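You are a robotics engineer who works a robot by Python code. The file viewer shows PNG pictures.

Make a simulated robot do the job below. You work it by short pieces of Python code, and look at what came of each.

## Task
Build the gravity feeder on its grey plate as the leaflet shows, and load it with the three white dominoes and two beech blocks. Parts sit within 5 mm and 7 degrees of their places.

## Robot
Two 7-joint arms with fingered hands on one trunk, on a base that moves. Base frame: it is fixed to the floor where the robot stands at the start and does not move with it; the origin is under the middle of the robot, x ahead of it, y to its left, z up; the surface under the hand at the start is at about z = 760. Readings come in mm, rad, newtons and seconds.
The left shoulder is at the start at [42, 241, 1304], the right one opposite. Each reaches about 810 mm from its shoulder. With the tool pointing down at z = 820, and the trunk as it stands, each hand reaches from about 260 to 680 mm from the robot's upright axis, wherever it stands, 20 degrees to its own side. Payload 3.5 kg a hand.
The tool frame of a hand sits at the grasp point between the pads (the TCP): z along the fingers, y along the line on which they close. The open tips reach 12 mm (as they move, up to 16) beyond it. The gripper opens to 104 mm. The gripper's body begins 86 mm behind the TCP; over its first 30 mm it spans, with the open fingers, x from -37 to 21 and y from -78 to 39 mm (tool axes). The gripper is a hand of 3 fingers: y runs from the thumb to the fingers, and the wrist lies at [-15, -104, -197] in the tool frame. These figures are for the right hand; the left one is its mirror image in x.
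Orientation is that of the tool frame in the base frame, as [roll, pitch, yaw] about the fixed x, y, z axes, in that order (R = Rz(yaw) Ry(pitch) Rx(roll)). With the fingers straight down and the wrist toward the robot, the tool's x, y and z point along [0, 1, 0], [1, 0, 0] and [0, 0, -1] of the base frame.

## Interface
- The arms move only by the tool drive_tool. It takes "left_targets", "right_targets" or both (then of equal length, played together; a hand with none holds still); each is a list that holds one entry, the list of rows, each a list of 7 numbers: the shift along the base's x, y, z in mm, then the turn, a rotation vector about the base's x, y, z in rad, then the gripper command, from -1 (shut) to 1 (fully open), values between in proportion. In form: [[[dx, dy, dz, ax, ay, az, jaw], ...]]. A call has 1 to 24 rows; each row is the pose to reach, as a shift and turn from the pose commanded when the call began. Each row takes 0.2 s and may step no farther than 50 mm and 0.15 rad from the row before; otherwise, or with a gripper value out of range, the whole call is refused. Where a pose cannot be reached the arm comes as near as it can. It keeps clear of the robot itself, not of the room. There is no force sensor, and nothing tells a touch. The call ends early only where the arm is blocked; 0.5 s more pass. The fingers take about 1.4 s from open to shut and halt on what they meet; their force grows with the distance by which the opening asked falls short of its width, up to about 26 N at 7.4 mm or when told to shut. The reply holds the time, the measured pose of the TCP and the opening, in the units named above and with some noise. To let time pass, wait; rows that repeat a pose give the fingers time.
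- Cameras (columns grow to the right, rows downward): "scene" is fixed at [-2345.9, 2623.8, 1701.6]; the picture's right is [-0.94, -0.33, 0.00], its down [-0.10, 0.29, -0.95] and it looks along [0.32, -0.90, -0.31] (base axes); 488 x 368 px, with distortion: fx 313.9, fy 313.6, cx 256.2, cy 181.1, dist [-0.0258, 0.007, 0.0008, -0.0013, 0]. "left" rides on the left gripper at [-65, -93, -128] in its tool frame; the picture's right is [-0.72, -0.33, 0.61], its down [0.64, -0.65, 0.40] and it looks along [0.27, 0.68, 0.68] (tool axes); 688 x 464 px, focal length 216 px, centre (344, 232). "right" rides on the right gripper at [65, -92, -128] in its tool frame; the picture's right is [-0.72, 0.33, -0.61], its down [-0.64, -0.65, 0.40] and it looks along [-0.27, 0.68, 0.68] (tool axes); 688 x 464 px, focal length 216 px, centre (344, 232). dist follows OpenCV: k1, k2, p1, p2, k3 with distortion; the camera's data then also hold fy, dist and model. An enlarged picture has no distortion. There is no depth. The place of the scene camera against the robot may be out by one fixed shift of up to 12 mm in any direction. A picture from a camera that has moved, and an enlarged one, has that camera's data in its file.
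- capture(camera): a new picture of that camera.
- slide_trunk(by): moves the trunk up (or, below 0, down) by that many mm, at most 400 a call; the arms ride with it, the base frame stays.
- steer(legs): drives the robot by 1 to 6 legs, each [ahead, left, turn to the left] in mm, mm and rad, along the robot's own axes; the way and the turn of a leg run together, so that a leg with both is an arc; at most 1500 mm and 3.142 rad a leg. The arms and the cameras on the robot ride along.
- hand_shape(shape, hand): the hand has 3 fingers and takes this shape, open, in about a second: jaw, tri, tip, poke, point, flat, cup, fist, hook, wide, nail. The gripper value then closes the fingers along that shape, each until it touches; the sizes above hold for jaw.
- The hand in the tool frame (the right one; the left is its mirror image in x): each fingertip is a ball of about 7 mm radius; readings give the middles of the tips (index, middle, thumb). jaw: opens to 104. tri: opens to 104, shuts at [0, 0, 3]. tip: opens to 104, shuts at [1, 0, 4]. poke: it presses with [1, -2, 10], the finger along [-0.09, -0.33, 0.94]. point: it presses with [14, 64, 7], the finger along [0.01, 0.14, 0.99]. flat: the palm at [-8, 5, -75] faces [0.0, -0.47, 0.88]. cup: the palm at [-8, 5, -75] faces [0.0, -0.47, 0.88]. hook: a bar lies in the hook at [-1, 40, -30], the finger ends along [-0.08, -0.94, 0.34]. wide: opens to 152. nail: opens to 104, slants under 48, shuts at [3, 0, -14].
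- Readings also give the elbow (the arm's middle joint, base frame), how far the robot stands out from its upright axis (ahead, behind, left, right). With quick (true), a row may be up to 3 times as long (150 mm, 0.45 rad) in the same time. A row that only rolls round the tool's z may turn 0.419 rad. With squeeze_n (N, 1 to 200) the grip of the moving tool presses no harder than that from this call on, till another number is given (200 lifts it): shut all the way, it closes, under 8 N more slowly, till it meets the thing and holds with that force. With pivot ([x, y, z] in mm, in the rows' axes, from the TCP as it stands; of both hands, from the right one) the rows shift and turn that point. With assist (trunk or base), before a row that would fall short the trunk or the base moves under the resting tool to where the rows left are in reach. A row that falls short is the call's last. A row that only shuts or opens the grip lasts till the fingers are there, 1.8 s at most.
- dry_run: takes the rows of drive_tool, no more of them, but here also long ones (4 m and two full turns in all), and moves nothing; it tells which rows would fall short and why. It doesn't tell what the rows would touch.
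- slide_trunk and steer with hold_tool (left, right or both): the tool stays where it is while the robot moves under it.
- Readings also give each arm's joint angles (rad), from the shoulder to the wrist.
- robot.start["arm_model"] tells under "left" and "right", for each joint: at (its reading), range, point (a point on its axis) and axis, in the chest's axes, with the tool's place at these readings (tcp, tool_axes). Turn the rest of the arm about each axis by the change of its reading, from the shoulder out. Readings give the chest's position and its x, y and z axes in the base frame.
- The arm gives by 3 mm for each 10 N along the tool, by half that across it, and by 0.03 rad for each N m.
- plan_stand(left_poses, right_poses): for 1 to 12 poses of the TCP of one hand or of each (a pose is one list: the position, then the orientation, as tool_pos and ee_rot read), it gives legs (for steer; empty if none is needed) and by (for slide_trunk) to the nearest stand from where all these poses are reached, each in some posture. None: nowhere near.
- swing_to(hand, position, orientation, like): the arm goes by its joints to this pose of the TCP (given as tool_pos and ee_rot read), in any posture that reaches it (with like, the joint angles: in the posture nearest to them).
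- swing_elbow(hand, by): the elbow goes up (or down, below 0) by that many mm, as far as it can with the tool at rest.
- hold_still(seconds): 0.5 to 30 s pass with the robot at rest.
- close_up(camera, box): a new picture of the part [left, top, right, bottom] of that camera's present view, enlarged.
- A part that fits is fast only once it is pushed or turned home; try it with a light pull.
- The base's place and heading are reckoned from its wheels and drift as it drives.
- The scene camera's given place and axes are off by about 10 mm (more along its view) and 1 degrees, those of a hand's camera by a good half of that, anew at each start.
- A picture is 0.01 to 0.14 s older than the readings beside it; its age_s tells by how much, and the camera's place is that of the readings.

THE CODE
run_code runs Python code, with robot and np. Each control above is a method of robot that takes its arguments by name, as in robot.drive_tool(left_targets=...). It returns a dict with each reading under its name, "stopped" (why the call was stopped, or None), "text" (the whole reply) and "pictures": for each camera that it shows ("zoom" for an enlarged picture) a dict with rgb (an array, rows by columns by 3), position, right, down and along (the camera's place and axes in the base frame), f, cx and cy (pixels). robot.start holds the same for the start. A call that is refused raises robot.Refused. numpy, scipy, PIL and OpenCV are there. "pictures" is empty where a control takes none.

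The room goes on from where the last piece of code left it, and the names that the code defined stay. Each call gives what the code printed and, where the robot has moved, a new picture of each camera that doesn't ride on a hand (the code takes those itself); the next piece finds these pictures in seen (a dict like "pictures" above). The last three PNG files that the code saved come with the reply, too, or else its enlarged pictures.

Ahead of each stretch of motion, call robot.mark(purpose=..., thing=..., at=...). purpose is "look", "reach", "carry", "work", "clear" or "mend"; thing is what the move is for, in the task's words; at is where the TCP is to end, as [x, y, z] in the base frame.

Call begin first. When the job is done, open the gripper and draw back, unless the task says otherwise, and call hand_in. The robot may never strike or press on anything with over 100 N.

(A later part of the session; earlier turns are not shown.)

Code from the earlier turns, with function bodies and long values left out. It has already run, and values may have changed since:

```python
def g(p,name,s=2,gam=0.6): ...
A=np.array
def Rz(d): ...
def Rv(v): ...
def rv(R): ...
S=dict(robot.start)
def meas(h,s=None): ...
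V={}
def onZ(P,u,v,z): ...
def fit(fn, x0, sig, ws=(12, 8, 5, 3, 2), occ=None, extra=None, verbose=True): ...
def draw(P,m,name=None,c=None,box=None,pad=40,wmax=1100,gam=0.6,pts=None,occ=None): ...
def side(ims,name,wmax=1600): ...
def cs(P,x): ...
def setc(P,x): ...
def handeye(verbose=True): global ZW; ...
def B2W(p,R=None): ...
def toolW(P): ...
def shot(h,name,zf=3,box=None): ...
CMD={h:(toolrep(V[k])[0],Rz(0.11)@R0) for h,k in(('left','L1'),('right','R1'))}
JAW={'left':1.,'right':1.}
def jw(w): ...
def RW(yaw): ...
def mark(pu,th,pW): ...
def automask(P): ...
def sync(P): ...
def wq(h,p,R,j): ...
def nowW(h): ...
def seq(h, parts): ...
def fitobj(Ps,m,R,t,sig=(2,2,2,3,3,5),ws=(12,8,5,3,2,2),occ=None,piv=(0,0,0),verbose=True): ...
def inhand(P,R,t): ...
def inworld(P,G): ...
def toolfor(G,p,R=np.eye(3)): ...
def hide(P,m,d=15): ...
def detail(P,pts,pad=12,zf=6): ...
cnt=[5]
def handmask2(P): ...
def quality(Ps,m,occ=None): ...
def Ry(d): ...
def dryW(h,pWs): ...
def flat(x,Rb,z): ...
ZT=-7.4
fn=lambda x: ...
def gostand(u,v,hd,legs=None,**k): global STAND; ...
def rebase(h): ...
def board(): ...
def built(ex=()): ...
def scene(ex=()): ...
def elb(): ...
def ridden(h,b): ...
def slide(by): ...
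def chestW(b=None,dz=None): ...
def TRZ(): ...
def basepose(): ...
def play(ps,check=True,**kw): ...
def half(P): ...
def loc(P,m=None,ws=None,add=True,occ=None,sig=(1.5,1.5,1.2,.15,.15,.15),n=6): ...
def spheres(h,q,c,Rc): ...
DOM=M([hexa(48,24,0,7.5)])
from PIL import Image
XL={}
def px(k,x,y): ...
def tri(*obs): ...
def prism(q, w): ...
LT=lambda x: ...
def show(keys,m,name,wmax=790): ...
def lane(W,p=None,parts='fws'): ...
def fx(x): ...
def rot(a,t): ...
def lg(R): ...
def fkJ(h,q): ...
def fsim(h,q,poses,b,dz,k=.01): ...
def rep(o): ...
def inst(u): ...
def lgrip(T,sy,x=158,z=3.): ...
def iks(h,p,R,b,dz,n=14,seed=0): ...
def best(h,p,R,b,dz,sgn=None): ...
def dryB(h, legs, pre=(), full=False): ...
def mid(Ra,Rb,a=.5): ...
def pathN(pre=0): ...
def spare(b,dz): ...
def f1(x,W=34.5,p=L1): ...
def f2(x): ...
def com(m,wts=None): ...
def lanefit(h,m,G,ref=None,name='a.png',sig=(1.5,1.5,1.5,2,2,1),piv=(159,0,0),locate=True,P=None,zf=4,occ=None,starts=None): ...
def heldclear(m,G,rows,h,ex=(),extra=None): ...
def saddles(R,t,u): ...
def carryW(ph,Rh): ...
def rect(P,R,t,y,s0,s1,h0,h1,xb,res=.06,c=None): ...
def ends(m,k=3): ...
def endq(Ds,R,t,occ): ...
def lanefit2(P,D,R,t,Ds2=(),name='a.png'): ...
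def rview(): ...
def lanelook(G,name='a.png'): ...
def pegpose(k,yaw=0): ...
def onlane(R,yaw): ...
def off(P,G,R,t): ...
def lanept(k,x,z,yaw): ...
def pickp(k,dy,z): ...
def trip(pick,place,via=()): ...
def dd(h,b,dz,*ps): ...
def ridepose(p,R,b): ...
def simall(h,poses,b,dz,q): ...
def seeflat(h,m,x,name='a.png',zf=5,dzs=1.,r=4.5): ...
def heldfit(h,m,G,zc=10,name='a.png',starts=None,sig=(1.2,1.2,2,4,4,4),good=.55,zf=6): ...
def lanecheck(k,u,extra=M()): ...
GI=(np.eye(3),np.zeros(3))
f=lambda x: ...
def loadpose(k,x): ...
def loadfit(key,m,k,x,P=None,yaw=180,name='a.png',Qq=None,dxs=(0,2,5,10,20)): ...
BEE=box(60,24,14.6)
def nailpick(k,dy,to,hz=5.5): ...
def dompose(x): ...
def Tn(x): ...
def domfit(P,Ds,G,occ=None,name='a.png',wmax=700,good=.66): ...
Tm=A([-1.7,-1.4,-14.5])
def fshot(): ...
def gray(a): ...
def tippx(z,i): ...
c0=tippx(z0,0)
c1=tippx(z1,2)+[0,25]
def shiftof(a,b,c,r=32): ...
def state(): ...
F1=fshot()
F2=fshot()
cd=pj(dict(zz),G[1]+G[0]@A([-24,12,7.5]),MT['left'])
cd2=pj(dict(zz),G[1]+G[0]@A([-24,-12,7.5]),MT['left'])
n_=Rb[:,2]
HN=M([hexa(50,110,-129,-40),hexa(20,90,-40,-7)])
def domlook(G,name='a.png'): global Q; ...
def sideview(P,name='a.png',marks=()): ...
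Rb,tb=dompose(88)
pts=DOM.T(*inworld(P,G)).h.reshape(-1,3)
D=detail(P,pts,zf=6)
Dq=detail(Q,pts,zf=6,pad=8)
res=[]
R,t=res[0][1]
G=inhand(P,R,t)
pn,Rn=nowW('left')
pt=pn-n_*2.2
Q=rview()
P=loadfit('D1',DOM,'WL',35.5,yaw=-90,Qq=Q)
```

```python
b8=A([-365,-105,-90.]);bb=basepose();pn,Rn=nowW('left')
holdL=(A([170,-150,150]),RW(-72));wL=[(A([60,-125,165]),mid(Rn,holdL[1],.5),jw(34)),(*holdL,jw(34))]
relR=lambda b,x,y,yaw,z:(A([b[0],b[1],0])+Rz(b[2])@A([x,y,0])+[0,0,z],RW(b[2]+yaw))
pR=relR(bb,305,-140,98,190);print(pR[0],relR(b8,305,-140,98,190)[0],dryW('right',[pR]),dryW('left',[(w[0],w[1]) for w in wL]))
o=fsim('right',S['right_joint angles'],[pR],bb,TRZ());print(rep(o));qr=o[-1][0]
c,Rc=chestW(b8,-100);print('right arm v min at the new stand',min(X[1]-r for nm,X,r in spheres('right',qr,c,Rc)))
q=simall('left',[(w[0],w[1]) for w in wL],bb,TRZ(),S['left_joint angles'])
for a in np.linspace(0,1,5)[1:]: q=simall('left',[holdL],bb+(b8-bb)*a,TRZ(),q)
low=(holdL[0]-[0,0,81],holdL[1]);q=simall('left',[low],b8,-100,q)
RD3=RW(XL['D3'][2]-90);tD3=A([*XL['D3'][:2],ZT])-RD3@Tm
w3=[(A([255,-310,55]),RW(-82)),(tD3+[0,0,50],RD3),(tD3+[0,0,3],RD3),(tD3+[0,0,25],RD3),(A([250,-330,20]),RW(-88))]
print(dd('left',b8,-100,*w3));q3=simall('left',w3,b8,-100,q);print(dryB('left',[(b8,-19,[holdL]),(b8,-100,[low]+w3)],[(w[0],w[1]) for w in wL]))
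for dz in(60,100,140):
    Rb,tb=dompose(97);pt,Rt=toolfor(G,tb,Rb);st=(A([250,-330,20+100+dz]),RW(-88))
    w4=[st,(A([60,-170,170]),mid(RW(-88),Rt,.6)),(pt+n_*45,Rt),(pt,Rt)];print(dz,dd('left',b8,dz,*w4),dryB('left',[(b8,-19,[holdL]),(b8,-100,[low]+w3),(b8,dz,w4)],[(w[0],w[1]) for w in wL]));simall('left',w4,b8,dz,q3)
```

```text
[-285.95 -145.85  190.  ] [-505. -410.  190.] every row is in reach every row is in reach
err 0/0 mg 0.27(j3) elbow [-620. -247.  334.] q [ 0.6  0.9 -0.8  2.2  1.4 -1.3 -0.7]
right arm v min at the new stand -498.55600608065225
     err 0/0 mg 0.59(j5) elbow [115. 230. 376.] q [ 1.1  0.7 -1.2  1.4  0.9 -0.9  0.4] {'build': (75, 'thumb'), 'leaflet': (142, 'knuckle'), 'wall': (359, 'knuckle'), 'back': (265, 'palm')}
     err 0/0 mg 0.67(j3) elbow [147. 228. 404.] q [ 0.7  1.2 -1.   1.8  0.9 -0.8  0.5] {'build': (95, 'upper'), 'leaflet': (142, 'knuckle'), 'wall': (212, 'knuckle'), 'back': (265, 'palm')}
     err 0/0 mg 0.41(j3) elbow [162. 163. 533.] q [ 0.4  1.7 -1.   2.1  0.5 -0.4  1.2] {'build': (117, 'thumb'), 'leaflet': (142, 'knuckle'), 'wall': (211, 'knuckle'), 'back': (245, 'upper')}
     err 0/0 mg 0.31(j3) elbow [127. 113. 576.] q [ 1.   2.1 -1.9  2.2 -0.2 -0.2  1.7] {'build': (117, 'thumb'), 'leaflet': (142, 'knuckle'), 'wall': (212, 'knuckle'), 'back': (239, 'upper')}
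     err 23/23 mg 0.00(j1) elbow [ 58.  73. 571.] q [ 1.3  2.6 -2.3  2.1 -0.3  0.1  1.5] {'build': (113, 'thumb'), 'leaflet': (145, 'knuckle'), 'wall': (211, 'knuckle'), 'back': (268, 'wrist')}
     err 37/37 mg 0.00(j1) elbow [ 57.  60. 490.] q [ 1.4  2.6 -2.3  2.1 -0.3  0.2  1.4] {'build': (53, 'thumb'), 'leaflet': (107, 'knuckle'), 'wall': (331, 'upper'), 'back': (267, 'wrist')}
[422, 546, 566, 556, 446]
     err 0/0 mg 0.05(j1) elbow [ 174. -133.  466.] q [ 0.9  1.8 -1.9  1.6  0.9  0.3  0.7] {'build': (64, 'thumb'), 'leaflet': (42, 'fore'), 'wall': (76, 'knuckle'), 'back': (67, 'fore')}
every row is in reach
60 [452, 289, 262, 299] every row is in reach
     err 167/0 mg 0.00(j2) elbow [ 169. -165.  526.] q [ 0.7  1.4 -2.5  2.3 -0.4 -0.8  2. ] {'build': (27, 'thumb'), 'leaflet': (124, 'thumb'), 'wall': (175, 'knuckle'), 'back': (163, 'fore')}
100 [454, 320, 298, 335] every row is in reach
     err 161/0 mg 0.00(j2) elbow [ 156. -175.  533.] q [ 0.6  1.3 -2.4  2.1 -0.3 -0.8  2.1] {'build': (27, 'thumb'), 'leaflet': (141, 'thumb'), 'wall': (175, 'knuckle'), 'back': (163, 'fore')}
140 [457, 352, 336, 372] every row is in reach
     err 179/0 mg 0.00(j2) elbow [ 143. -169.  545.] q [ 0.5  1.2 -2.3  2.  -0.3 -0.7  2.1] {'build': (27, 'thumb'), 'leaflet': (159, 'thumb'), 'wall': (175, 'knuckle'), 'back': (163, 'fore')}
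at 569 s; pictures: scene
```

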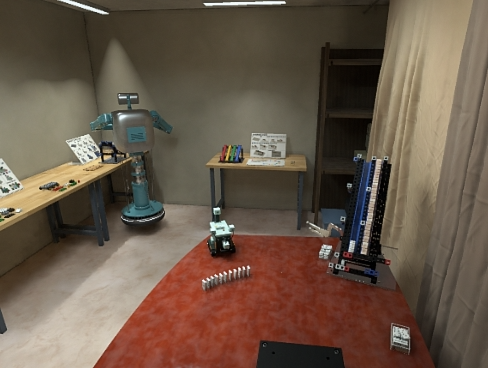

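```python
holdL=(A([172,-235,160]),RW(-72));wL=[(A([60,-150,165]),mid(Rn,holdL[1],.5),jw(34)),(*holdL,jw(34))]
assert dryW('left',[(w[0],w[1]) for w in wL]).startswith('every')
rl=seq('left',[(wL,[26,30])]);n=len(rl)
p0,R0_=CMD['right'];p1,R1_,_=wq('right',*pR,0);ss=[.5-.5*np.cos(np.pi*(i+1)/n) for i in range(n)]
rr=[(p0+(p1-p0)*s_,Rv(rv(R1_@R0_.T)*s_)@R0_,JAW['right']) for s_ in ss]
mark('reach','white domino',tD3+[0,0,3])
play({'left':rl,'right':rr});elb();print(ridden('right',b8)[0],S['stands out'])
assert ridden('right',b8)[0][1]>-425
gostand(*b8,hold_tool='left');elb();print(S['left_joint angles'],S['time_s']);rebase('left')
cnt[0]+=1;P=shot('left','L'+str(cnt[0]));automask(P)
ref=scene()+DOM.T(*flat(XL['D2'],np.eye(3),ZT))+BEE.T(*flat(XL['E2'],np.eye(3),ZT))
Qn=shot('right','Rx');automask(Qn)
side([draw(P,ref,None,wmax=790,box=[0,0,9999,9999]),draw(Qn,ref,None,wmax=790,box=[0,0,9999,9999])],'a.png')
```

```text
left W [ 171.7  -234.71  161.69] err [ 0.53 -1.62  1.73] [-0.11 -0.05 -0.27] w 34.9
right W [-284.64 -148.16  187.79] err [ 2.06 -1.58 -1.4 ] [-0.16 -0.2   0.15] w 36.1
elbows L [ 90. 136. 405.] R [-618. -247.  329.]
[-504.44 -411.79  190.  ] [722.0, 240.0, 400.0, 533.0]
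stand [-356.17 -106.96  -87.7 ] err [array([ 6.83, 16.48, -0.17]), array([ 0.09, -2.75, -3.1 ])] [384.0, 240.0, 568.0, 533.0]
elbows L [104.  45. 583.] R [-806. -299.  332.]
[1.182, 2.377, -2.14, 2.217, -0.138, -0.129, 1.545] 578.5
at 579 s; pictures: scene, a.png
```

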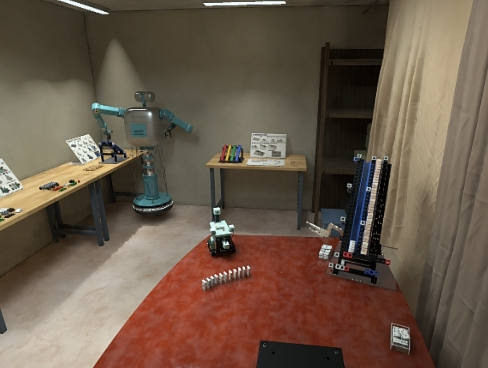

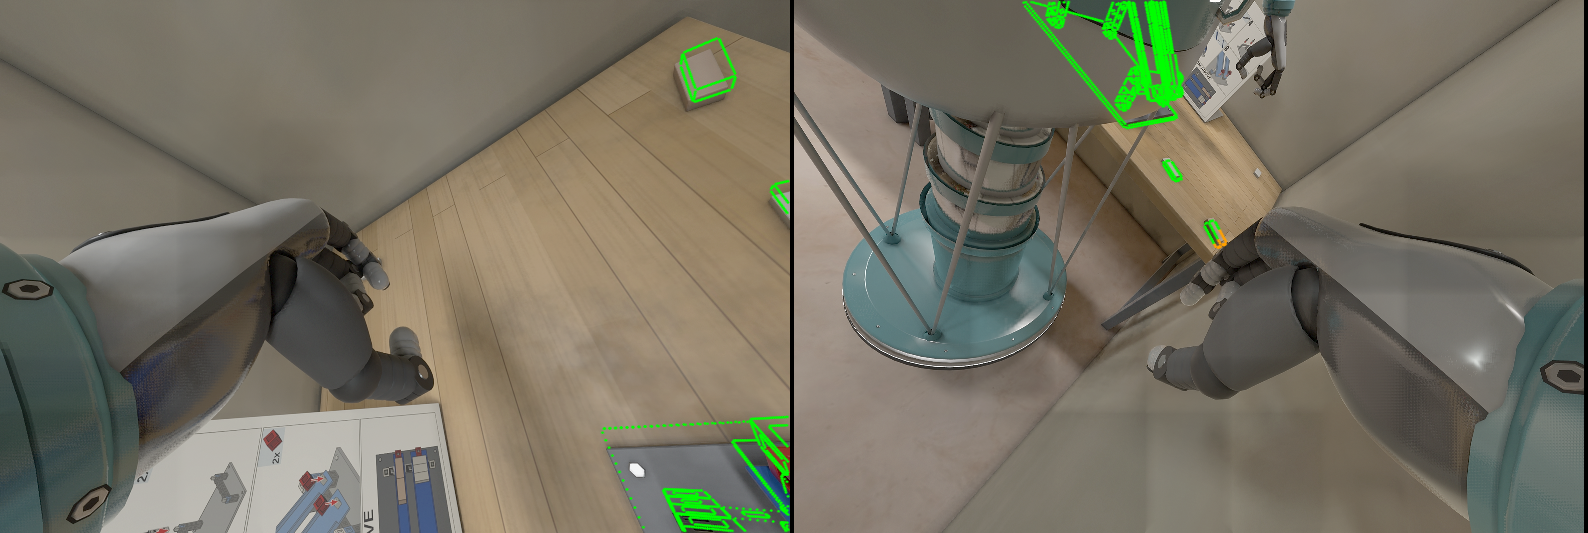

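```python
del V['Rx']
sc=P['rgb'].shape[1]/790.
Xc=A([105,-135,.9]);bm=board();cand=bm.h.reshape(-1,3);Xc=cand[np.argmin(np.linalg.norm(cand-Xc,axis=1))];obs=onZ(P,610*sc,447*sc,Xc[2]);print(Xc,obs)
d0=Xc-obs;H=half(P);res=[]
for th in(-2,-1,0,1,2):
  for e in([0,0],[2,0],[-2,0],[0,2],[0,-2]):
    x,sd=fit(lambda x:[(H,ref,cs(H,x))],[d0[0]+e[0],d0[1]+e[1],0,0,0,th],[5,5,1,.15,.15,1],ws=(7,4,2.5,2),verbose=False)
    R_,t_=H['R'],H['t'];H['R'],H['t']=cs(H,x);res.append((round(quality([H],ref),2),x));H['R'],H['t']=R_,t_
res.sort(key=lambda e:-e[0]);print(res[:3])
x,sd=fit(lambda x:[(P,ref,cs(P,x))],res[0][1],[3,3,1,.15,.15,.5],ws=(4,3,2));setc(P,x);print(x,sd);P.update(sp=.6,sr=.12)
handeye(False);print(basepose());sync(P);print(toolW(P)[0]);elb()
draw(P,ref,'a.png',wmax=1100,box=[1400,0,2064,1392])
```

```text
[ 109.9  -144.75    0.2 ] [ 109.03 -132.93    0.2 ]
[(0.65, array([ -2.  , -11.91,   0.74,  -0.03,   0.06,  -1.51])), (0.56, array([ -1.41, -12.61,  -0.48,  -0.04,   0.03,  -0.98])), (0.53, array([  2.32, -12.68,   1.07,  -0.13,   0.09,  -2.18]))]
fit [(427, 279, 0.62)]
[ -1.78 -12.03   0.77   0.01   0.1   -1.47] [0.32 0.4  0.3  0.07 0.08 0.02]
[-357.05 -107.68  -89.15]
OFF [-0.18 -0.13 -0.62] [ 0.01 -0.09  0.  ]
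[ 178.25 -232.69  160.78]
elbows L [106.  32. 583.] R [-812. -288.  332.]
at 579 s; pictures: a.png
```

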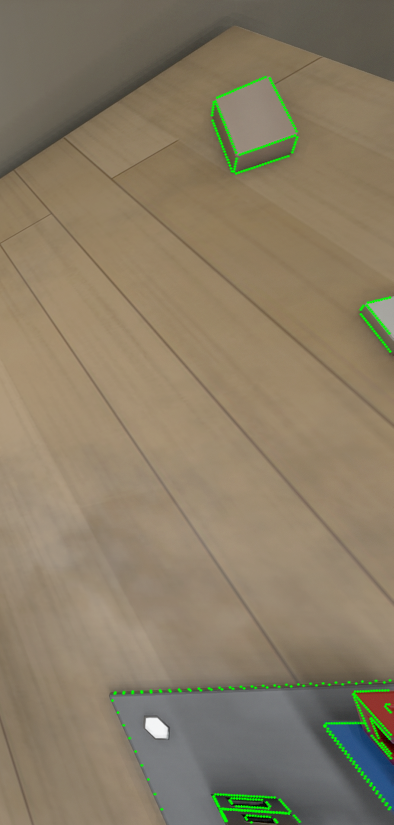

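```python
b8=basepose();pn,Rn=nowW('left')
for dz in(-60,-75,-90):
    low=(pn+[0,0,dz+19],Rn);w3=[(A([262,-325,60]),RW(-82)),(tD3+[0,0,45],RD3),(tD3+[0,0,1],RD3)]
    print(dz,dd('left',b8,dz,*w3),dryB('left',[(b8,dz,[low]+w3)])[:150]);simall('left',[low]+w3,b8,dz,S['left_joint angles'])
print(S['trunk travel left (down, up)'],TRZ())
```

```text
-60 [440, 560, 581] every row is in reach
     err 1/1 mg 0.08(j2) elbow [ 142. -251.  340.] q [ 0.8  1.1 -2.3  0.4  0.9  0.8  1.3] {'build': (120, 'thumb'), 'leaflet': (50, 'fore'), 'wall': (76, 'knuckle'), 'back': (67, 'fore')}
-75 [432, 552, 573] every row is in reach
     err 0/0 mg 0.17(j1) elbow [ 160. -241.  357.] q [ 0.9  1.2 -2.1  0.6  0.6  0.7  1.3] {'build': (111, 'thumb'), 'leaflet': (50, 'fore'), 'wall': (76, 'knuckle'), 'back': (67, 'fore')}
-90 [425, 545, 564] every row is in reach
     err 0/0 mg 0.16(j1) elbow [ 170. -228.  361.] q [ 0.8  1.3 -1.9  0.7  0.4  0.6  1.4] {'build': (103, 'thumb'), 'leaflet': (50, 'fore'), 'wall': (76, 'knuckle'), 'back': (67, 'fore')}
[-369.0, 385.0] -30.0
at 579 s; pictures: scene
```

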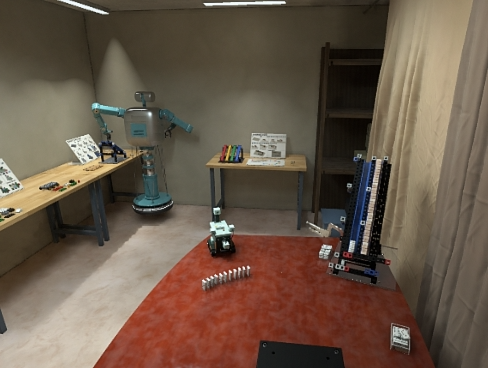

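```python
mark('reach','white domino',tD3+[0,0,3])
slide(-65);print(TRZ(),basepose());pn,Rn=nowW('left');print(pn);elb()
w3=[(A([265,-330,62]),RW(-82),jw(34)),(tD3+[-3,0,45],RD3,jw(34))]
assert dryW('left',[(w[0],w[1]) for w in w3]+[(tD3+[0,0,1],RD3)]).startswith('every')
play({'left':seq('left',[(w3,[32,26])])});elb();print(S['left_joint angles'])
P,x=seeflat('left',DOM,XL['D3'],zf=6,r=9)
Image.fromarray(P['rgb']).resize((1376,928)).save('b.png')
```

```text
None [81.9, -369.7, 1212.1] [0.2717, -0.9546, -0.1222] [-304.0, 450.0] [383.0, 240.0, 574.0, 541.0]
left [ -1.4   0.5 -65.2] [0. 0. 0.]
right [  1.   -0.9 -64.1] [0. 0. 0.]
-92.70000000000005 [-358.35 -109.33  -89.16]
[ 176.93 -232.07   95.25]
elbows L [ 90.  30. 511.] R [-823. -294.  272.]
left W [ 346.09 -428.5    22.79] err [-0.38  0.39 -0.31] [0.03 0.19 0.29] w 34.9
elbows L [ 186. -198.  407.] R [-823. -294.  272.]
[0.934, 1.513, -1.787, 0.976, 0.094, 0.508, 1.55]
OFF [ 0.54  0.29 -0.17] [-0.18 -0.26 -0.29]
flat [ 349.64 -428.02    3.1 ] q 0.57
fit [(176, 111, 0.32)]
with free height [ 349.59 -427.92    3.13    0.17] [0.14 0.23 0.2  0.41]
at 583 s; pictures: scene, a.png, b.png
```

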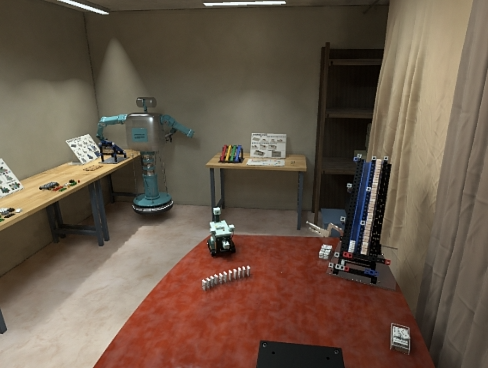

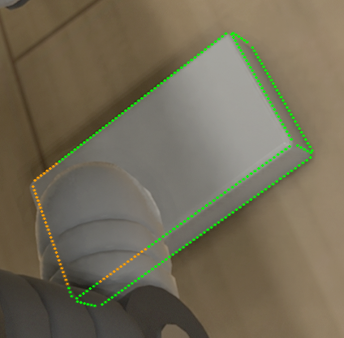

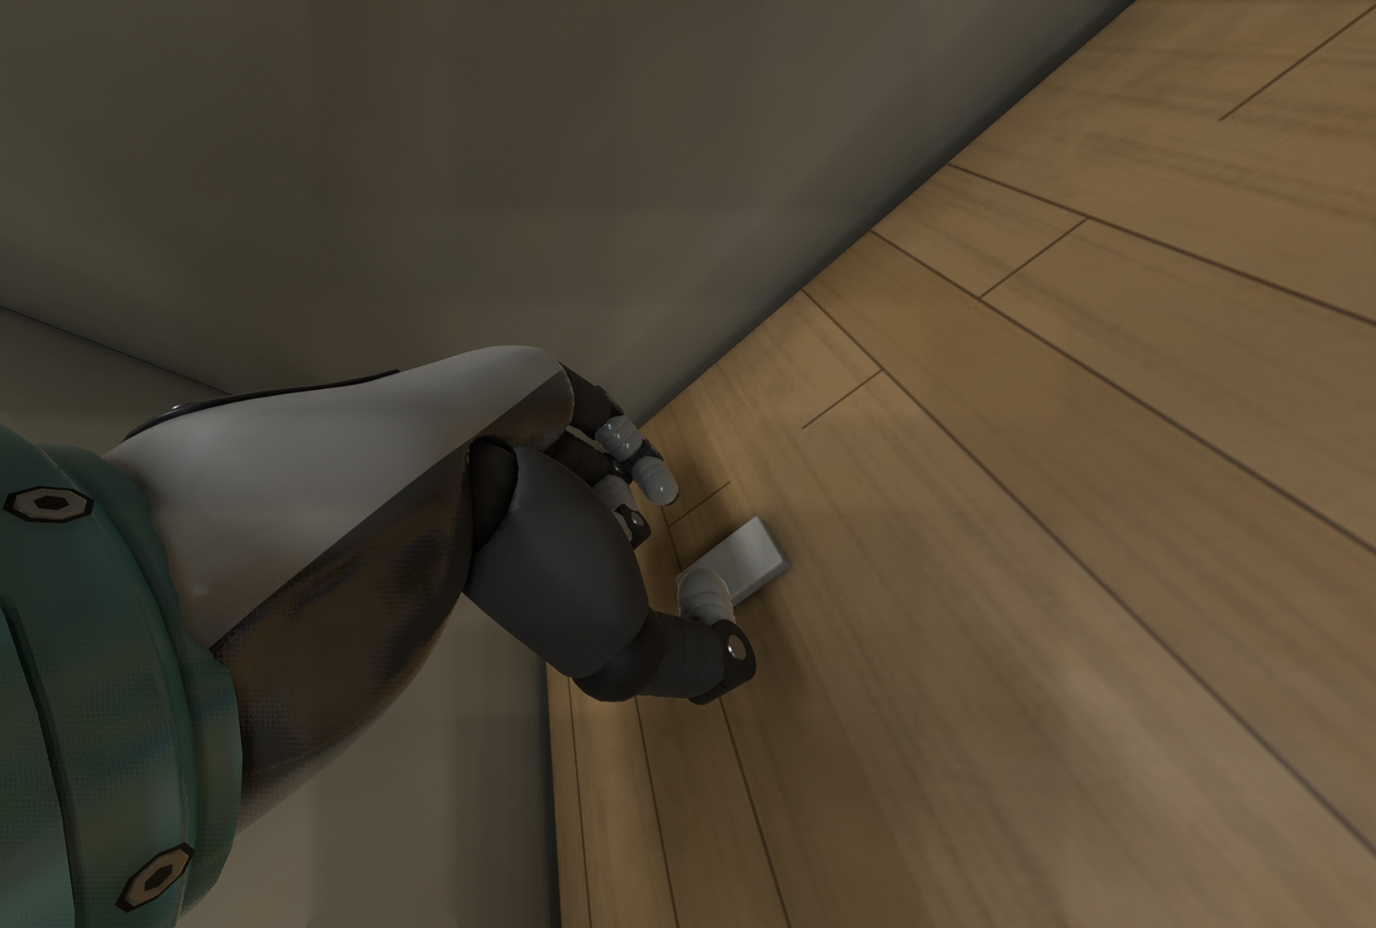

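```python
XL['D3']=x
def naildown(k,dy,hz=2.9):
    x=XL[k];Rg=RW(x[2]+dy);tg=A([x[0],x[1],ZT])-Rg@Tm;Fa=fshot()
    mark('reach','white domino',tg+[0,0,hz])
    play({'left':seq('left',[([(tg+[0,0,20],Rg,jw(34)),(tg+[0,0,9],Rg,jw(34)),(tg+[0,0,hz],Rg,jw(34))],[14,7,3])])});Fb=fshot()
    print('commanded z %.1f read %.1f'%(tg[2]+hz,B2W(meas('left')[0])[2]),'index px',shiftof(Fa[0],Fb[0],c0),'thumb px',shiftof(Fa[1],Fb[1],c1),S['left_fingertips'][::2])
    side([np.clip((f/255.)**.6*255,0,255).astype(np.uint8) for f in(Fb[0],F1[0])],'a.png');return tg,Rg
tg,Rg=naildown('D3',-90)
```

```text
left W [ 352.53 -429.2   -14.91] err [0.5  0.12 4.26] [-0.13 -0.02  0.14] w 33.9
commanded z -19.0 read -14.9 index px (0, 2, 0.96) thumb px (-4, -1, 0.96) [[-1.3, 23.6, -13.7], [-1.3, -24.5, -14.9]]
at 585 s; pictures: scene, a.png
```

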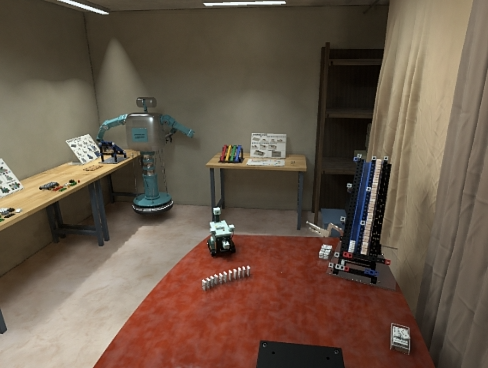

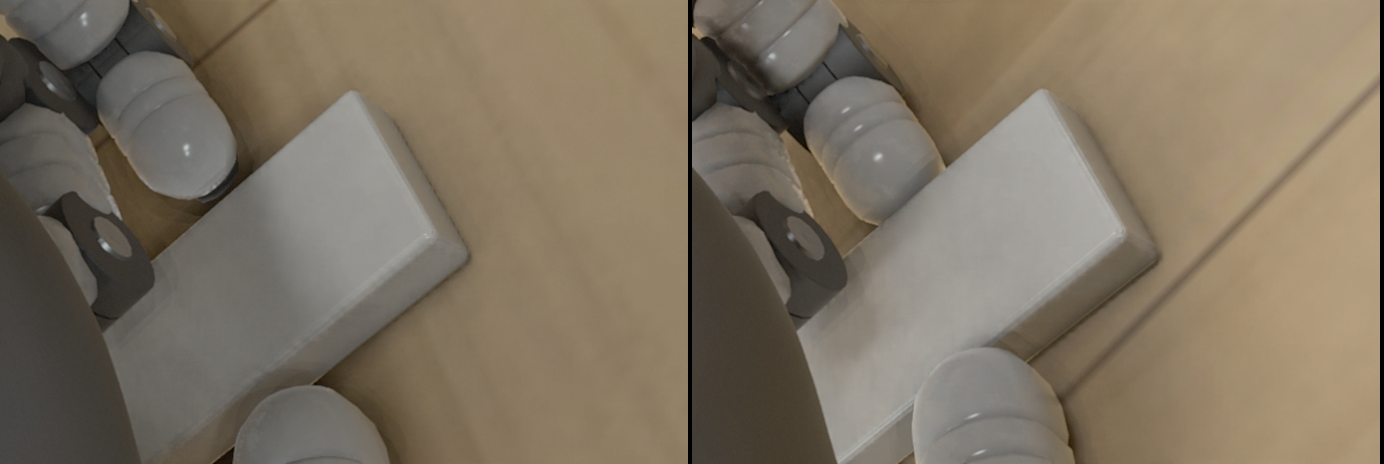

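```python
def nailgrab(k,tg,Rg,to,via):
    play({'left':seq('left',[('jaw',-1)])},squeeze_n=5);print(S['left_fingertips'][::2]);assert S['left_gripper_width']>14
    mark('carry','white domino',to)
    play({'left':seq('left',[([(tg+[0,0,19],Rg,-1)],8)])},squeeze_n=2);Fa=fshot();print(S['left_fingertips'][::2],S['time_s'])
    print('against the good grip',shiftof(F2[0],Fa[0],cd,24),shiftof(F2[0],Fa[0],cd2,24));assert S['left_gripper_width']>17
    if via:
        play({'left':seq('left',[([via],26)])});Fb=fshot();print(S['left_fingertips'][::2],S['time_s'],'creep px',shiftof(Fa[0],Fb[0],cd,24),shiftof(Fa[0],Fb[0],cd2,24))
    else: Fb=Fa
    side([np.clip((f/255.)**.6*255,0,255).astype(np.uint8) for f in(Fa[0],Fb[0])],'b.png')
    cnt[0]+=1;P=shot('left','L'+str(cnt[0]),zf=1);D=detail(P,DOM.T(*inworld(P,GD)).h.reshape(-1,3),zf=6);handmask2(D);return domfit(P,[D],GD,wmax=450),Fb
GD=(Rg.T@Rz(XL['D3'][2]),A([-1.7,-1.4,-7.2]));Rb,tb=dompose(98)
G,F5=nailgrab('D3',tg,Rg,toolfor(GD,tb,Rb)[0],(A([215,-350,tg[2]+22]),RW(-88),-1))
```

```text
left W [ 353.08 -427.9   -16.11] err [0.7  1.52 3.06] [-0.11 -0.07  0.25] w 24.8
[[-2.8, 17.3, -14.6], [-3.1, -19.8, -16.0]]
left W [ 352.37 -428.64   -4.51] err [ 0.2   0.62 -1.44] [-0.02  0.02  0.2 ] w 21.4
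[[-2.8, 17.4, -14.0], [-2.1, -20.2, -15.3]] 586.9
against the good grip (8, 1, 0.91) (7, -1, 0.96)
left W [ 217.49 -350.25    0.59] err [1.93 0.12 0.66] [ 0.05 -0.02  0.15] w 21.4
[[-2.8, 17.4, -14.0], [-2.1, -20.2, -15.3]] 588.9 creep px (0, 0, 0.96) (-1, 0, 0.97)
quality [0.61, 0.52, 0.72]
fit [(145, 119, 0.26)]
obj d [ 0.07 -0.16 -0.22 -0.16  0.06 -0.05] sd [0.16 0.35 0.48 0.45 0.47 0.36]
turn in hand [-1.87 -1.07 -0.1 ] shift [-1.3 -1.1 -0.9] tips [[0.4, -18.0, 7.1], [13.0, 1.9, 45.9], [1.0, 19.6, 9.6]]
at 589 s; pictures: scene, b.png, a.png
```

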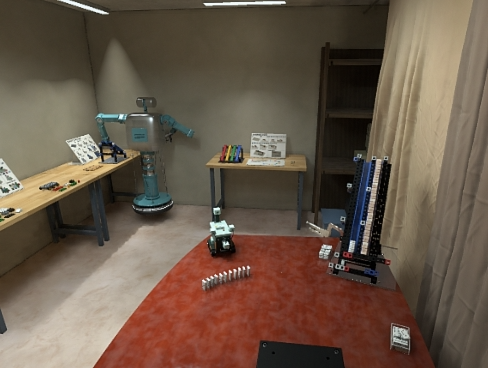

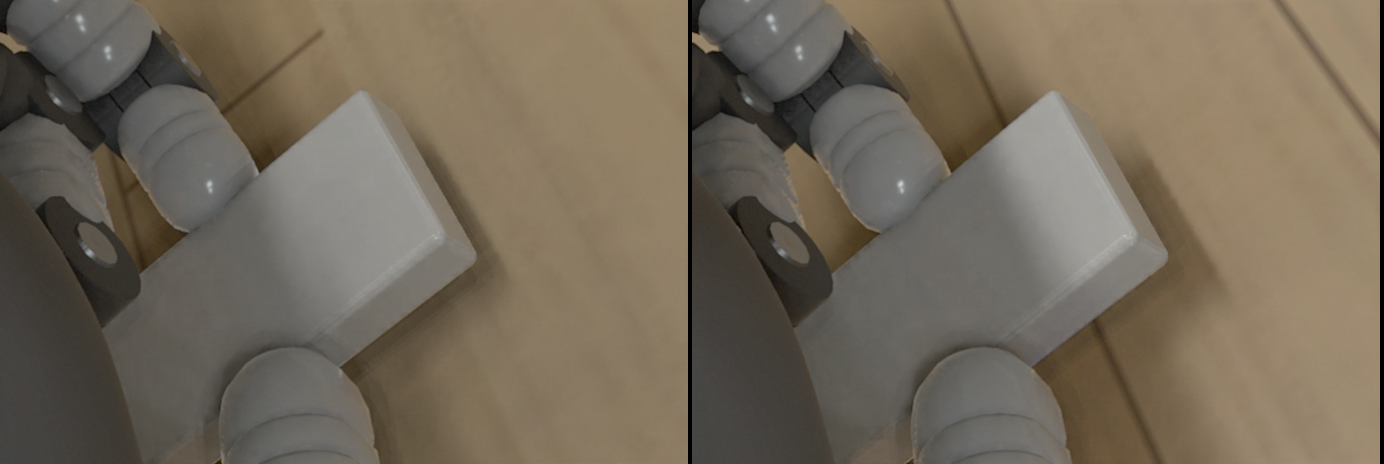

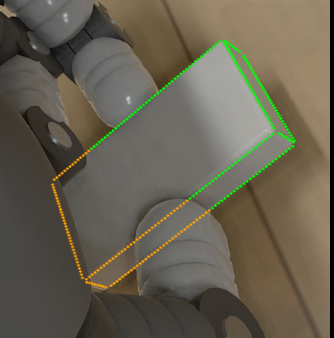

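```python
G=(G[0],G[1]+G[0]@A([.4,.8,.9]));pt,Rt=toolfor(G,tb,Rb);mark('carry','white domino',pt)
slide(180);print(TRZ(),basepose(),S['left_gripper_width']);pn,Rn=nowW('left');print(pn);elb()
Fb=fshot();print('creep px',shiftof(F5[0],Fb[0],cd,24),shiftof(F5[0],Fb[0],cd2,24));assert S['left_gripper_width']>17
wps=[(A([70,-190,178]),mid(RW(-88),Rt,.55),-1),(pt+n_*52+[12,0,0],Rt,-1),(pt+n_*32,Rt,-1),(pt+n_*15,Rt,-1)]
rows=seq('left',[(wps,[36,30,16,8])]);o=heldclear(DOM,G,rows,'left');o2=heldclear(HN,GI,rows,'left')
simall('left',[(w[0],w[1]) for w in wps]+[(pt,Rt)],basepose(),TRZ(),S['left_joint angles'])
print(dd('left',basepose(),TRZ(),*[(w[0],w[1]) for w in wps]),dryW('left',[(w[0],w[1]) for w in wps]+[(pt,Rt)]))
```

```text
None [74.2, -337.6, 1390.2] [0.2736, -0.9614, -0.0275] [-484.0, 270.0] [385.0, 240.0, 625.0, 532.0]
left [ -1.8   0.5 177.1] [-0.03  0.11 -0.  ]
right [ -0.6  -0.5 179.3] [0.1  0.05 0.  ]
85.40000000000009 [-356.84 -118.18  -89.16] 21.4
[ 216.04 -350.12  178.35]
elbows L [ 188. -133.  629.] R [-812. -281.  455.]
creep px (0, 0, 0.91) (3, -30, 0.76)
held vs build [249, 219, 192, 166, 145, 126, 113, 99, 84, 67, 53, 41, 28, 19, 12, 8] leaflet 167 wall 216 bench 123
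held vs build [235, 208, 182, 160, 140, 125, 109, 95, 82, 65, 50, 39, 26, 17, 10, 8] leaflet 153 wall 169 bench 102
     err 64/25 mg 0.00(j4) elbow [ 171. -109.  531.] q [-0.4  1.3 -1.3  2.2  2.9  0.8 -1.5] {'build': (28, 'thumb'), 'leaflet': (167, 'thumb'), 'wall': (159, 'knuckle'), 'back': (206, 'fore')}
[301, 280, 292, 306] every row is in reach
at 592 s; pictures: scene, 4384_zoom.png, 4385_zoom.png
```

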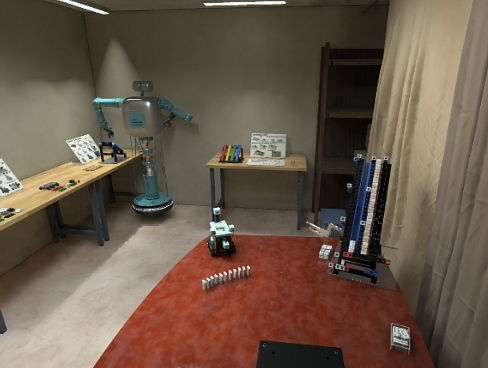

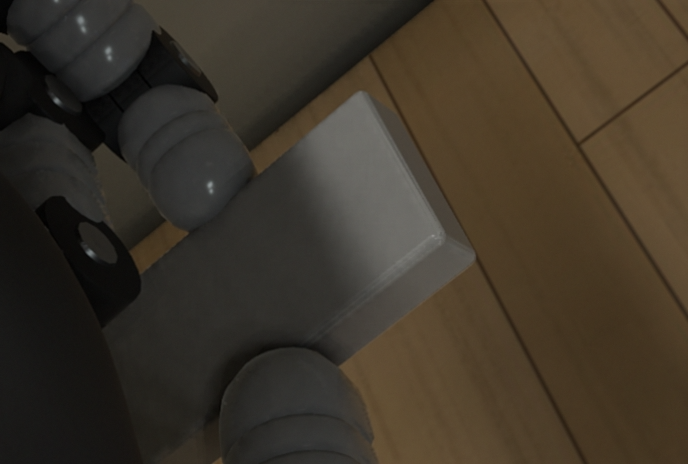

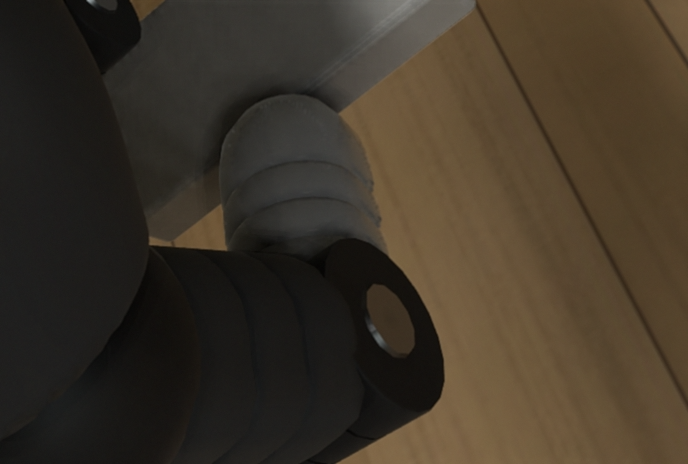

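```python
print(S['left_joint angles'])
wps=[(A([70,-190,182]),mid(RW(-88),Rt,.55),-1),(pt+n_*56+[12,0,0],Rt,-1),(pt+n_*30,Rt,-1)]
play({'left':seq('left',[(wps,[34,28,13])])});print(S['left_joint angles'],S['time_s']);elb()
cnt[0]+=1;P=shot('left','L'+str(cnt[0]));automask(P);hide(P,DOM.T(*inworld(P,G)),60);loc(P,sig=(3,3,1.5,.2,.2,.4),ws=(16,12,8,5,3,2),n=10);sync(P)
draw(P,scene(),'b.png',wmax=1100)
D=detail(P,DOM.T(*inworld(P,G)).h.reshape(-1,3),zf=6);handmask2(D);G2=domfit(P,[D],G,occ=built(),wmax=450);off(P,G,Rb,tb);off(P,G2,Rb,tb)
g(robot.capture(camera='right')['pictures']['right'],'c.png',1.5)
```

```text
[0.428, 1.696, -1.557, 1.658, 1.468, 0.236, 0.122]
left W [-33.8  -71.99 127.49] err [ 0.05  0.82 -0.57] [-0.07 -0.4  -0.4 ] w 21.4
[0.415, 1.391, -2.126, 2.279, -0.215, -0.88, 1.785] 597.9
elbows L [ 176. -153.  544.] R [-810. -282.  457.]
loc q [0.7, 0.7, 0.7, 0.7] d [ 1.98  1.28  1.02 -0.24  0.48  0.41] tool [-32.73 -70.56 127.39] [ 27.72  29.41 -86.68]
OFF [-0.71 -2.48  0.67] [ 0.36 -0.09 -0.18]
quality [0.73]
fit [(143, 124, 0.27)]
obj d [ 0.11  0.01 -0.57 -0.45  0.23 -0.01] sd [0.14 0.06 0.66 0.58 0.5  0.22]
turn in hand [-0.35  1.82 -1.18] shift [-0.3 -1.2 -1.6] tips [[0.4, -17.6, 7.6], [11.4, 2.2, 47.0], [0.2, 19.9, 10.4]]
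offset in target frame [ 1.3  1.5 28.2] turn [-0.3  0.2  0. ]
offset in target frame [ 1.   0.3 26.6] turn [-0.7  2.1 -1.1]
at 598 s; pictures: scene, b.png, a.png, c.png
```

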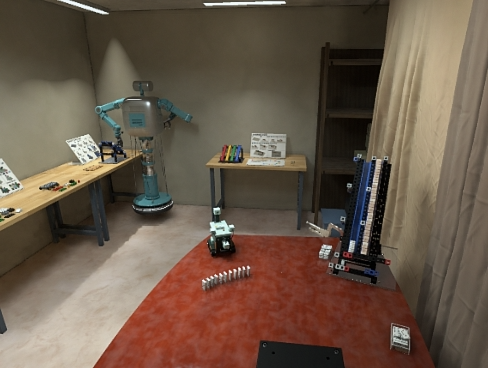

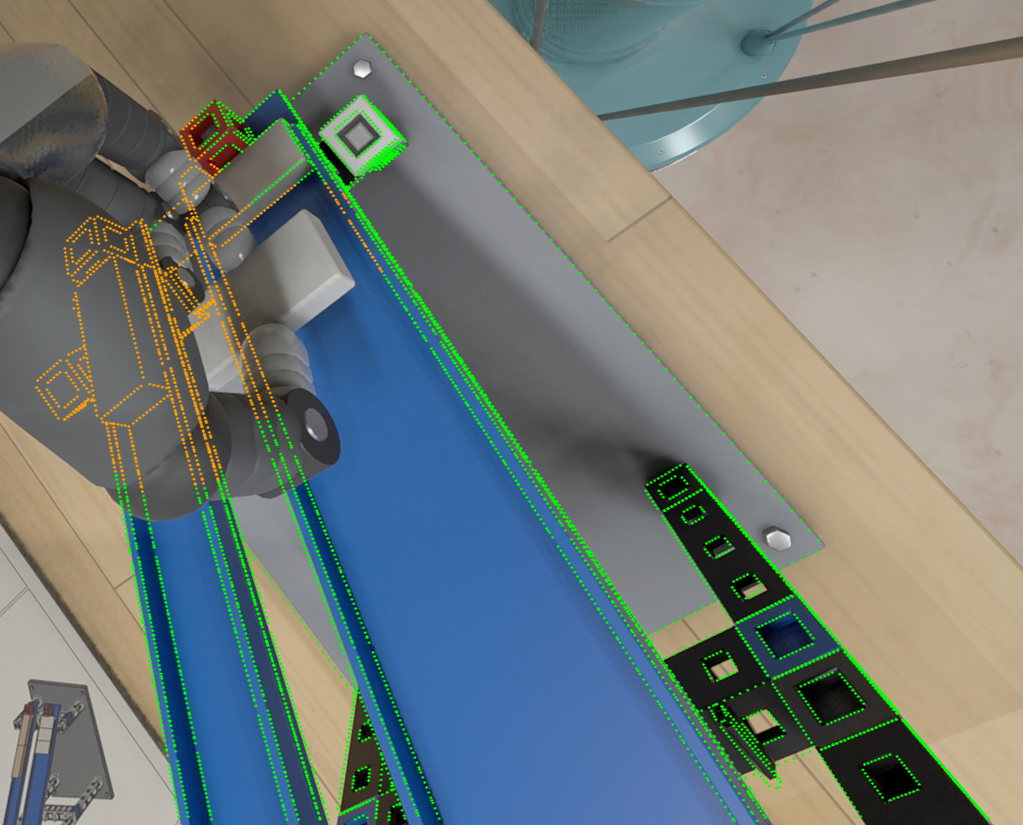

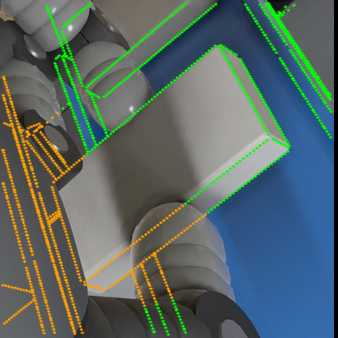

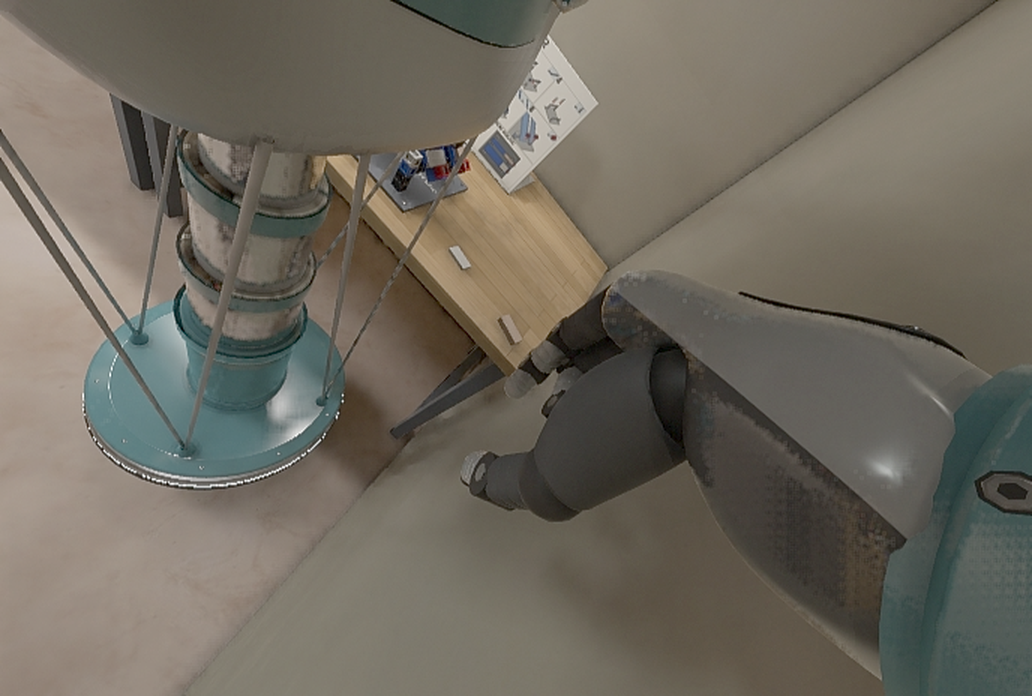

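```python
G=(mid(G[0],G2[0],.5),G[1]);pt,Rt=toolfor(G,tb,Rb);mark('carry','white domino',pt)
play({'left':seq('left',[([(pt+n_*10.5,Rt,-1)],6)])})
def domlook1(G):
    cnt[0]+=1;P=shot('left','L'+str(cnt[0]));automask(P);hide(P,DOM.T(*inworld(P,G)),60);loc(P,add=False);sync(P)
    D=detail(P,DOM.T(*inworld(P,G)).h.reshape(-1,3),zf=6,pad=18);handmask2(D);G2=domfit(P,[D],G,occ=built(),wmax=700);off(P,G,Rb,tb);off(P,G2,Rb,tb);return P,G2
P,G2=domlook1(G)
```

```text
left W [-34.74 -62.01 115.19] err [-0.05  1.83  2.38] [-0.11 -0.17  0.04] w 21.4
loc q [0.63, 0.63, 0.63, 0.63] d [ 2.06  0.76  0.44 -0.24  0.4   0.4 ] tool [-34.11 -61.57 114.73] [ 28.92  28.94 -86.13]
OFF [-0.45 -2.42 -1.92] [ 0.39 -0.22 -0.5 ]
quality [0.76]
fit [(143, 123, 0.27)]
obj d [ 0.09  0.01 -0.43 -0.25  0.18  0.01] sd [0.15 0.06 0.62 0.5  0.5  0.22]
turn in hand [-0.08  0.97 -0.62] shift [-0.4 -1.1 -1.4] tips [[0.5, -17.7, 7.5], [11.4, 2.2, 46.9], [0.3, 19.8, 10.2]]
offset in target frame [-0.2  1.5 12.6] turn [0.  0.3 0.2]
offset in target frame [-0.6  0.4 11.2] turn [-0.1  1.3 -0.4]
at 599 s; pictures: scene, a.png
```

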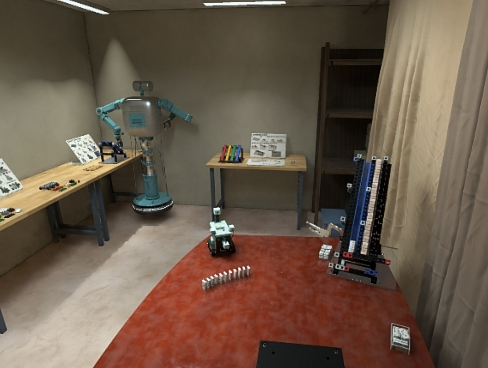

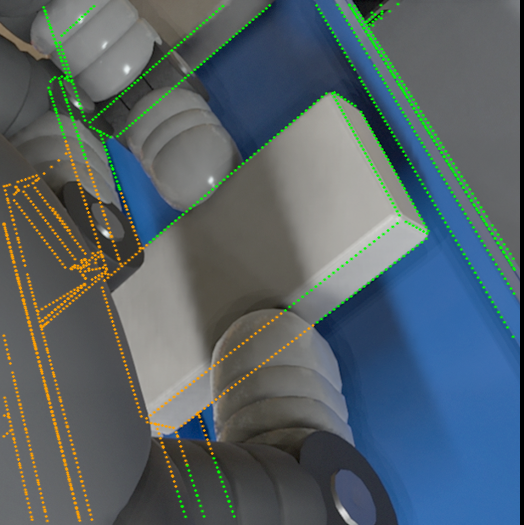

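```python
pn,Rn=nowW('left');pt=pn-n_*11.2;mark('carry','white domino',pt)
play({'left':seq('left',[([(pt,Rn,-1)],3.5)])})
P,G2=domlook1(G)
```

```text
left W [-34.4  -56.09 105.59] err [0.36 1.42 1.96] [-0.03 -0.03 -0.02] w 21.4
loc q [0.63, 0.63, 0.63, 0.63] d [ 1.41  0.19  0.16 -0.21  0.39  0.41] tool [-33.74 -56.79 104.51] [ 28.87  28.99 -86.22]
OFF [-1.17 -0.92 -0.88] [ 0.42 -0.3  -0.44]
quality [0.79]
fit [(120, 107, 0.17)]
obj d [-0.02 -0.   -0.42 -0.16  0.81 -0.02] sd [0.17 0.05 0.6  0.45 0.9  0.19]
turn in hand [-0.21 -0.35  0.27] shift [-0.4 -1.1 -1.3] tips [[0.4, -17.8, 7.4], [12.5, 1.9, 46.5], [0.9, 19.7, 10.2]]
offset in target frame [ 0.1 -0.4  1.5] turn [-0.   0.3  0.1]
offset in target frame [-0.3 -1.5  0.2] turn [-0.2 -0.   0.4]
at 601 s; pictures: scene, a.png
```

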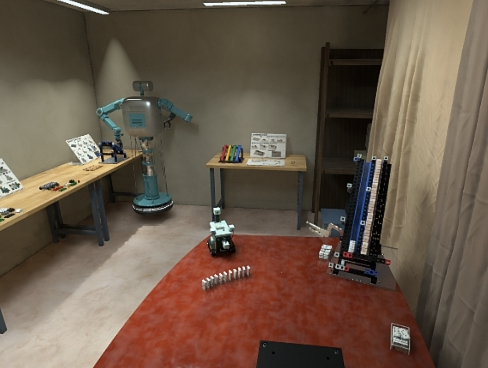

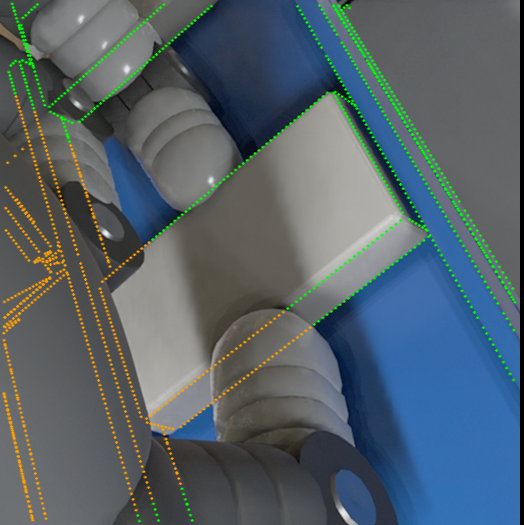

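```python
pn,Rn=nowW('left');pt=pn-n_*.8;mark('clear','white domino',pt+n_*45)
play({'left':seq('left',[([(pt,Rn,-1)],2),('jaw',jw(31)),([(pt+n_*12,Rn,jw(31)),(pt+n_*45,Rn,jw(34))],[4,14])])},squeeze_n=5)
P=loadfit('D3',DOM,'WL',59.3,yaw=-90)
RD2=RW(XL['D2'][2]-270);tD2=A([*XL['D2'][:2],ZT])-RD2@Tm;pn,Rn=nowW('left')
w2=[(A([-45,-200,135]),mid(Rn,RD2,.55),jw(34)),(tD2+[0,0,95],RD2,jw(34)),(tD2+[0,0,45],RD2,jw(34))]
rows=seq('left',[(w2,[30,30,18])]);heldclear(HN,GI,rows,'left');simall('left',[(w[0],w[1]) for w in w2]+[(tD2+[0,0,2],RD2)],basepose(),TRZ(),S['left_joint angles'])
print(dd('left',basepose(),TRZ(),*[(w[0],w[1]) for w in w2]),dryW('left',[(w[0],w[1]) for w in w2]+[(tD2+[0,0,2],RD2)]))
```

```text
left W [-34.01 -83.54 142.19] err [ 1.51 -0.47  2.33] [-0.03 -0.03 -0.02] w 32.7
loc q [0.66, 0.66, 0.66, 0.66] d [ 2.12  0.14 -0.15 -0.29  0.39  0.37] tool [-32.96 -83.3  141.17] [ 28.94  29.   -86.17]
OFF [-2.46 -0.03 -1.31] [ 0.36 -0.26 -0.45]
D3 in lane: x,y,yaw,z [59.4  0.6 -0.8 -0. ] q 0.63
held vs build [36, 39, 45, 52, 59, 64, 69, 75, 80, 81, 80, 80, 84, 91, 101, 106, 107, 103, 101, 101] leaflet 279 wall 259 bench 37
     err 0/0 mg 0.17(j3) elbow [ 103. -206.  426.] q [ 0.3  0.9 -1.5  1.3  2.1 -0.5 -2.1] {'build': (64, 'cam'), 'leaflet': (221, 'cam'), 'wall': (211, 'fore'), 'back': (233, 'upper')}
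[316, 415, 458] every row is in reach
at 603 s; pictures: scene, a.png
```

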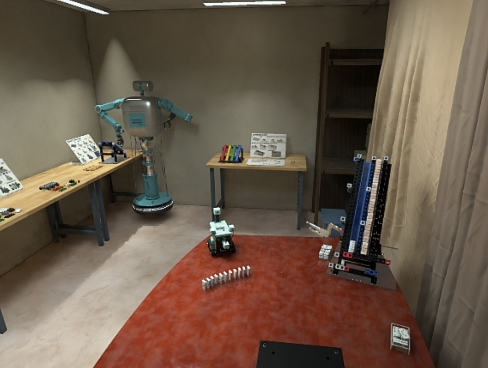

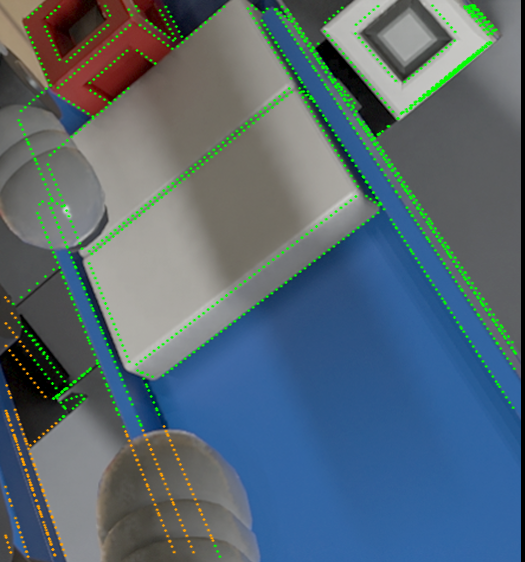

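```python
mark('reach','white domino',tD2+[0,0,3])
play({'left':rows});print(S['left_joint angles'],S['time_s']);elb()
P,x=seeflat('left',DOM,XL['D2'],zf=6,r=6)
Image.fromarray(P['rgb']).resize((1376,928)).save('b.png')
```

```text
left W [ -81.13 -269.27   23.19] err [-2.24  0.13  1.4 ] [-0.23  0.06 -0.07] w 32.7
[0.644, 1.023, -1.883, 1.56, 2.175, -0.375, -2.039] 607.8
elbows L [ 129. -236.  468.] R [-813. -282.  451.]
OFF [ 1.11  0.14 -1.21] [0.14 0.   0.06]
flat [ -74.83 -267.75   78.25] q 0.66
fit [(197, 133, 0.23)]
with free height [ -75.03 -267.79   78.26   -0.37] [0.2  0.06 0.15 0.36]
at 608 s; pictures: scene, a.png, b.png
```

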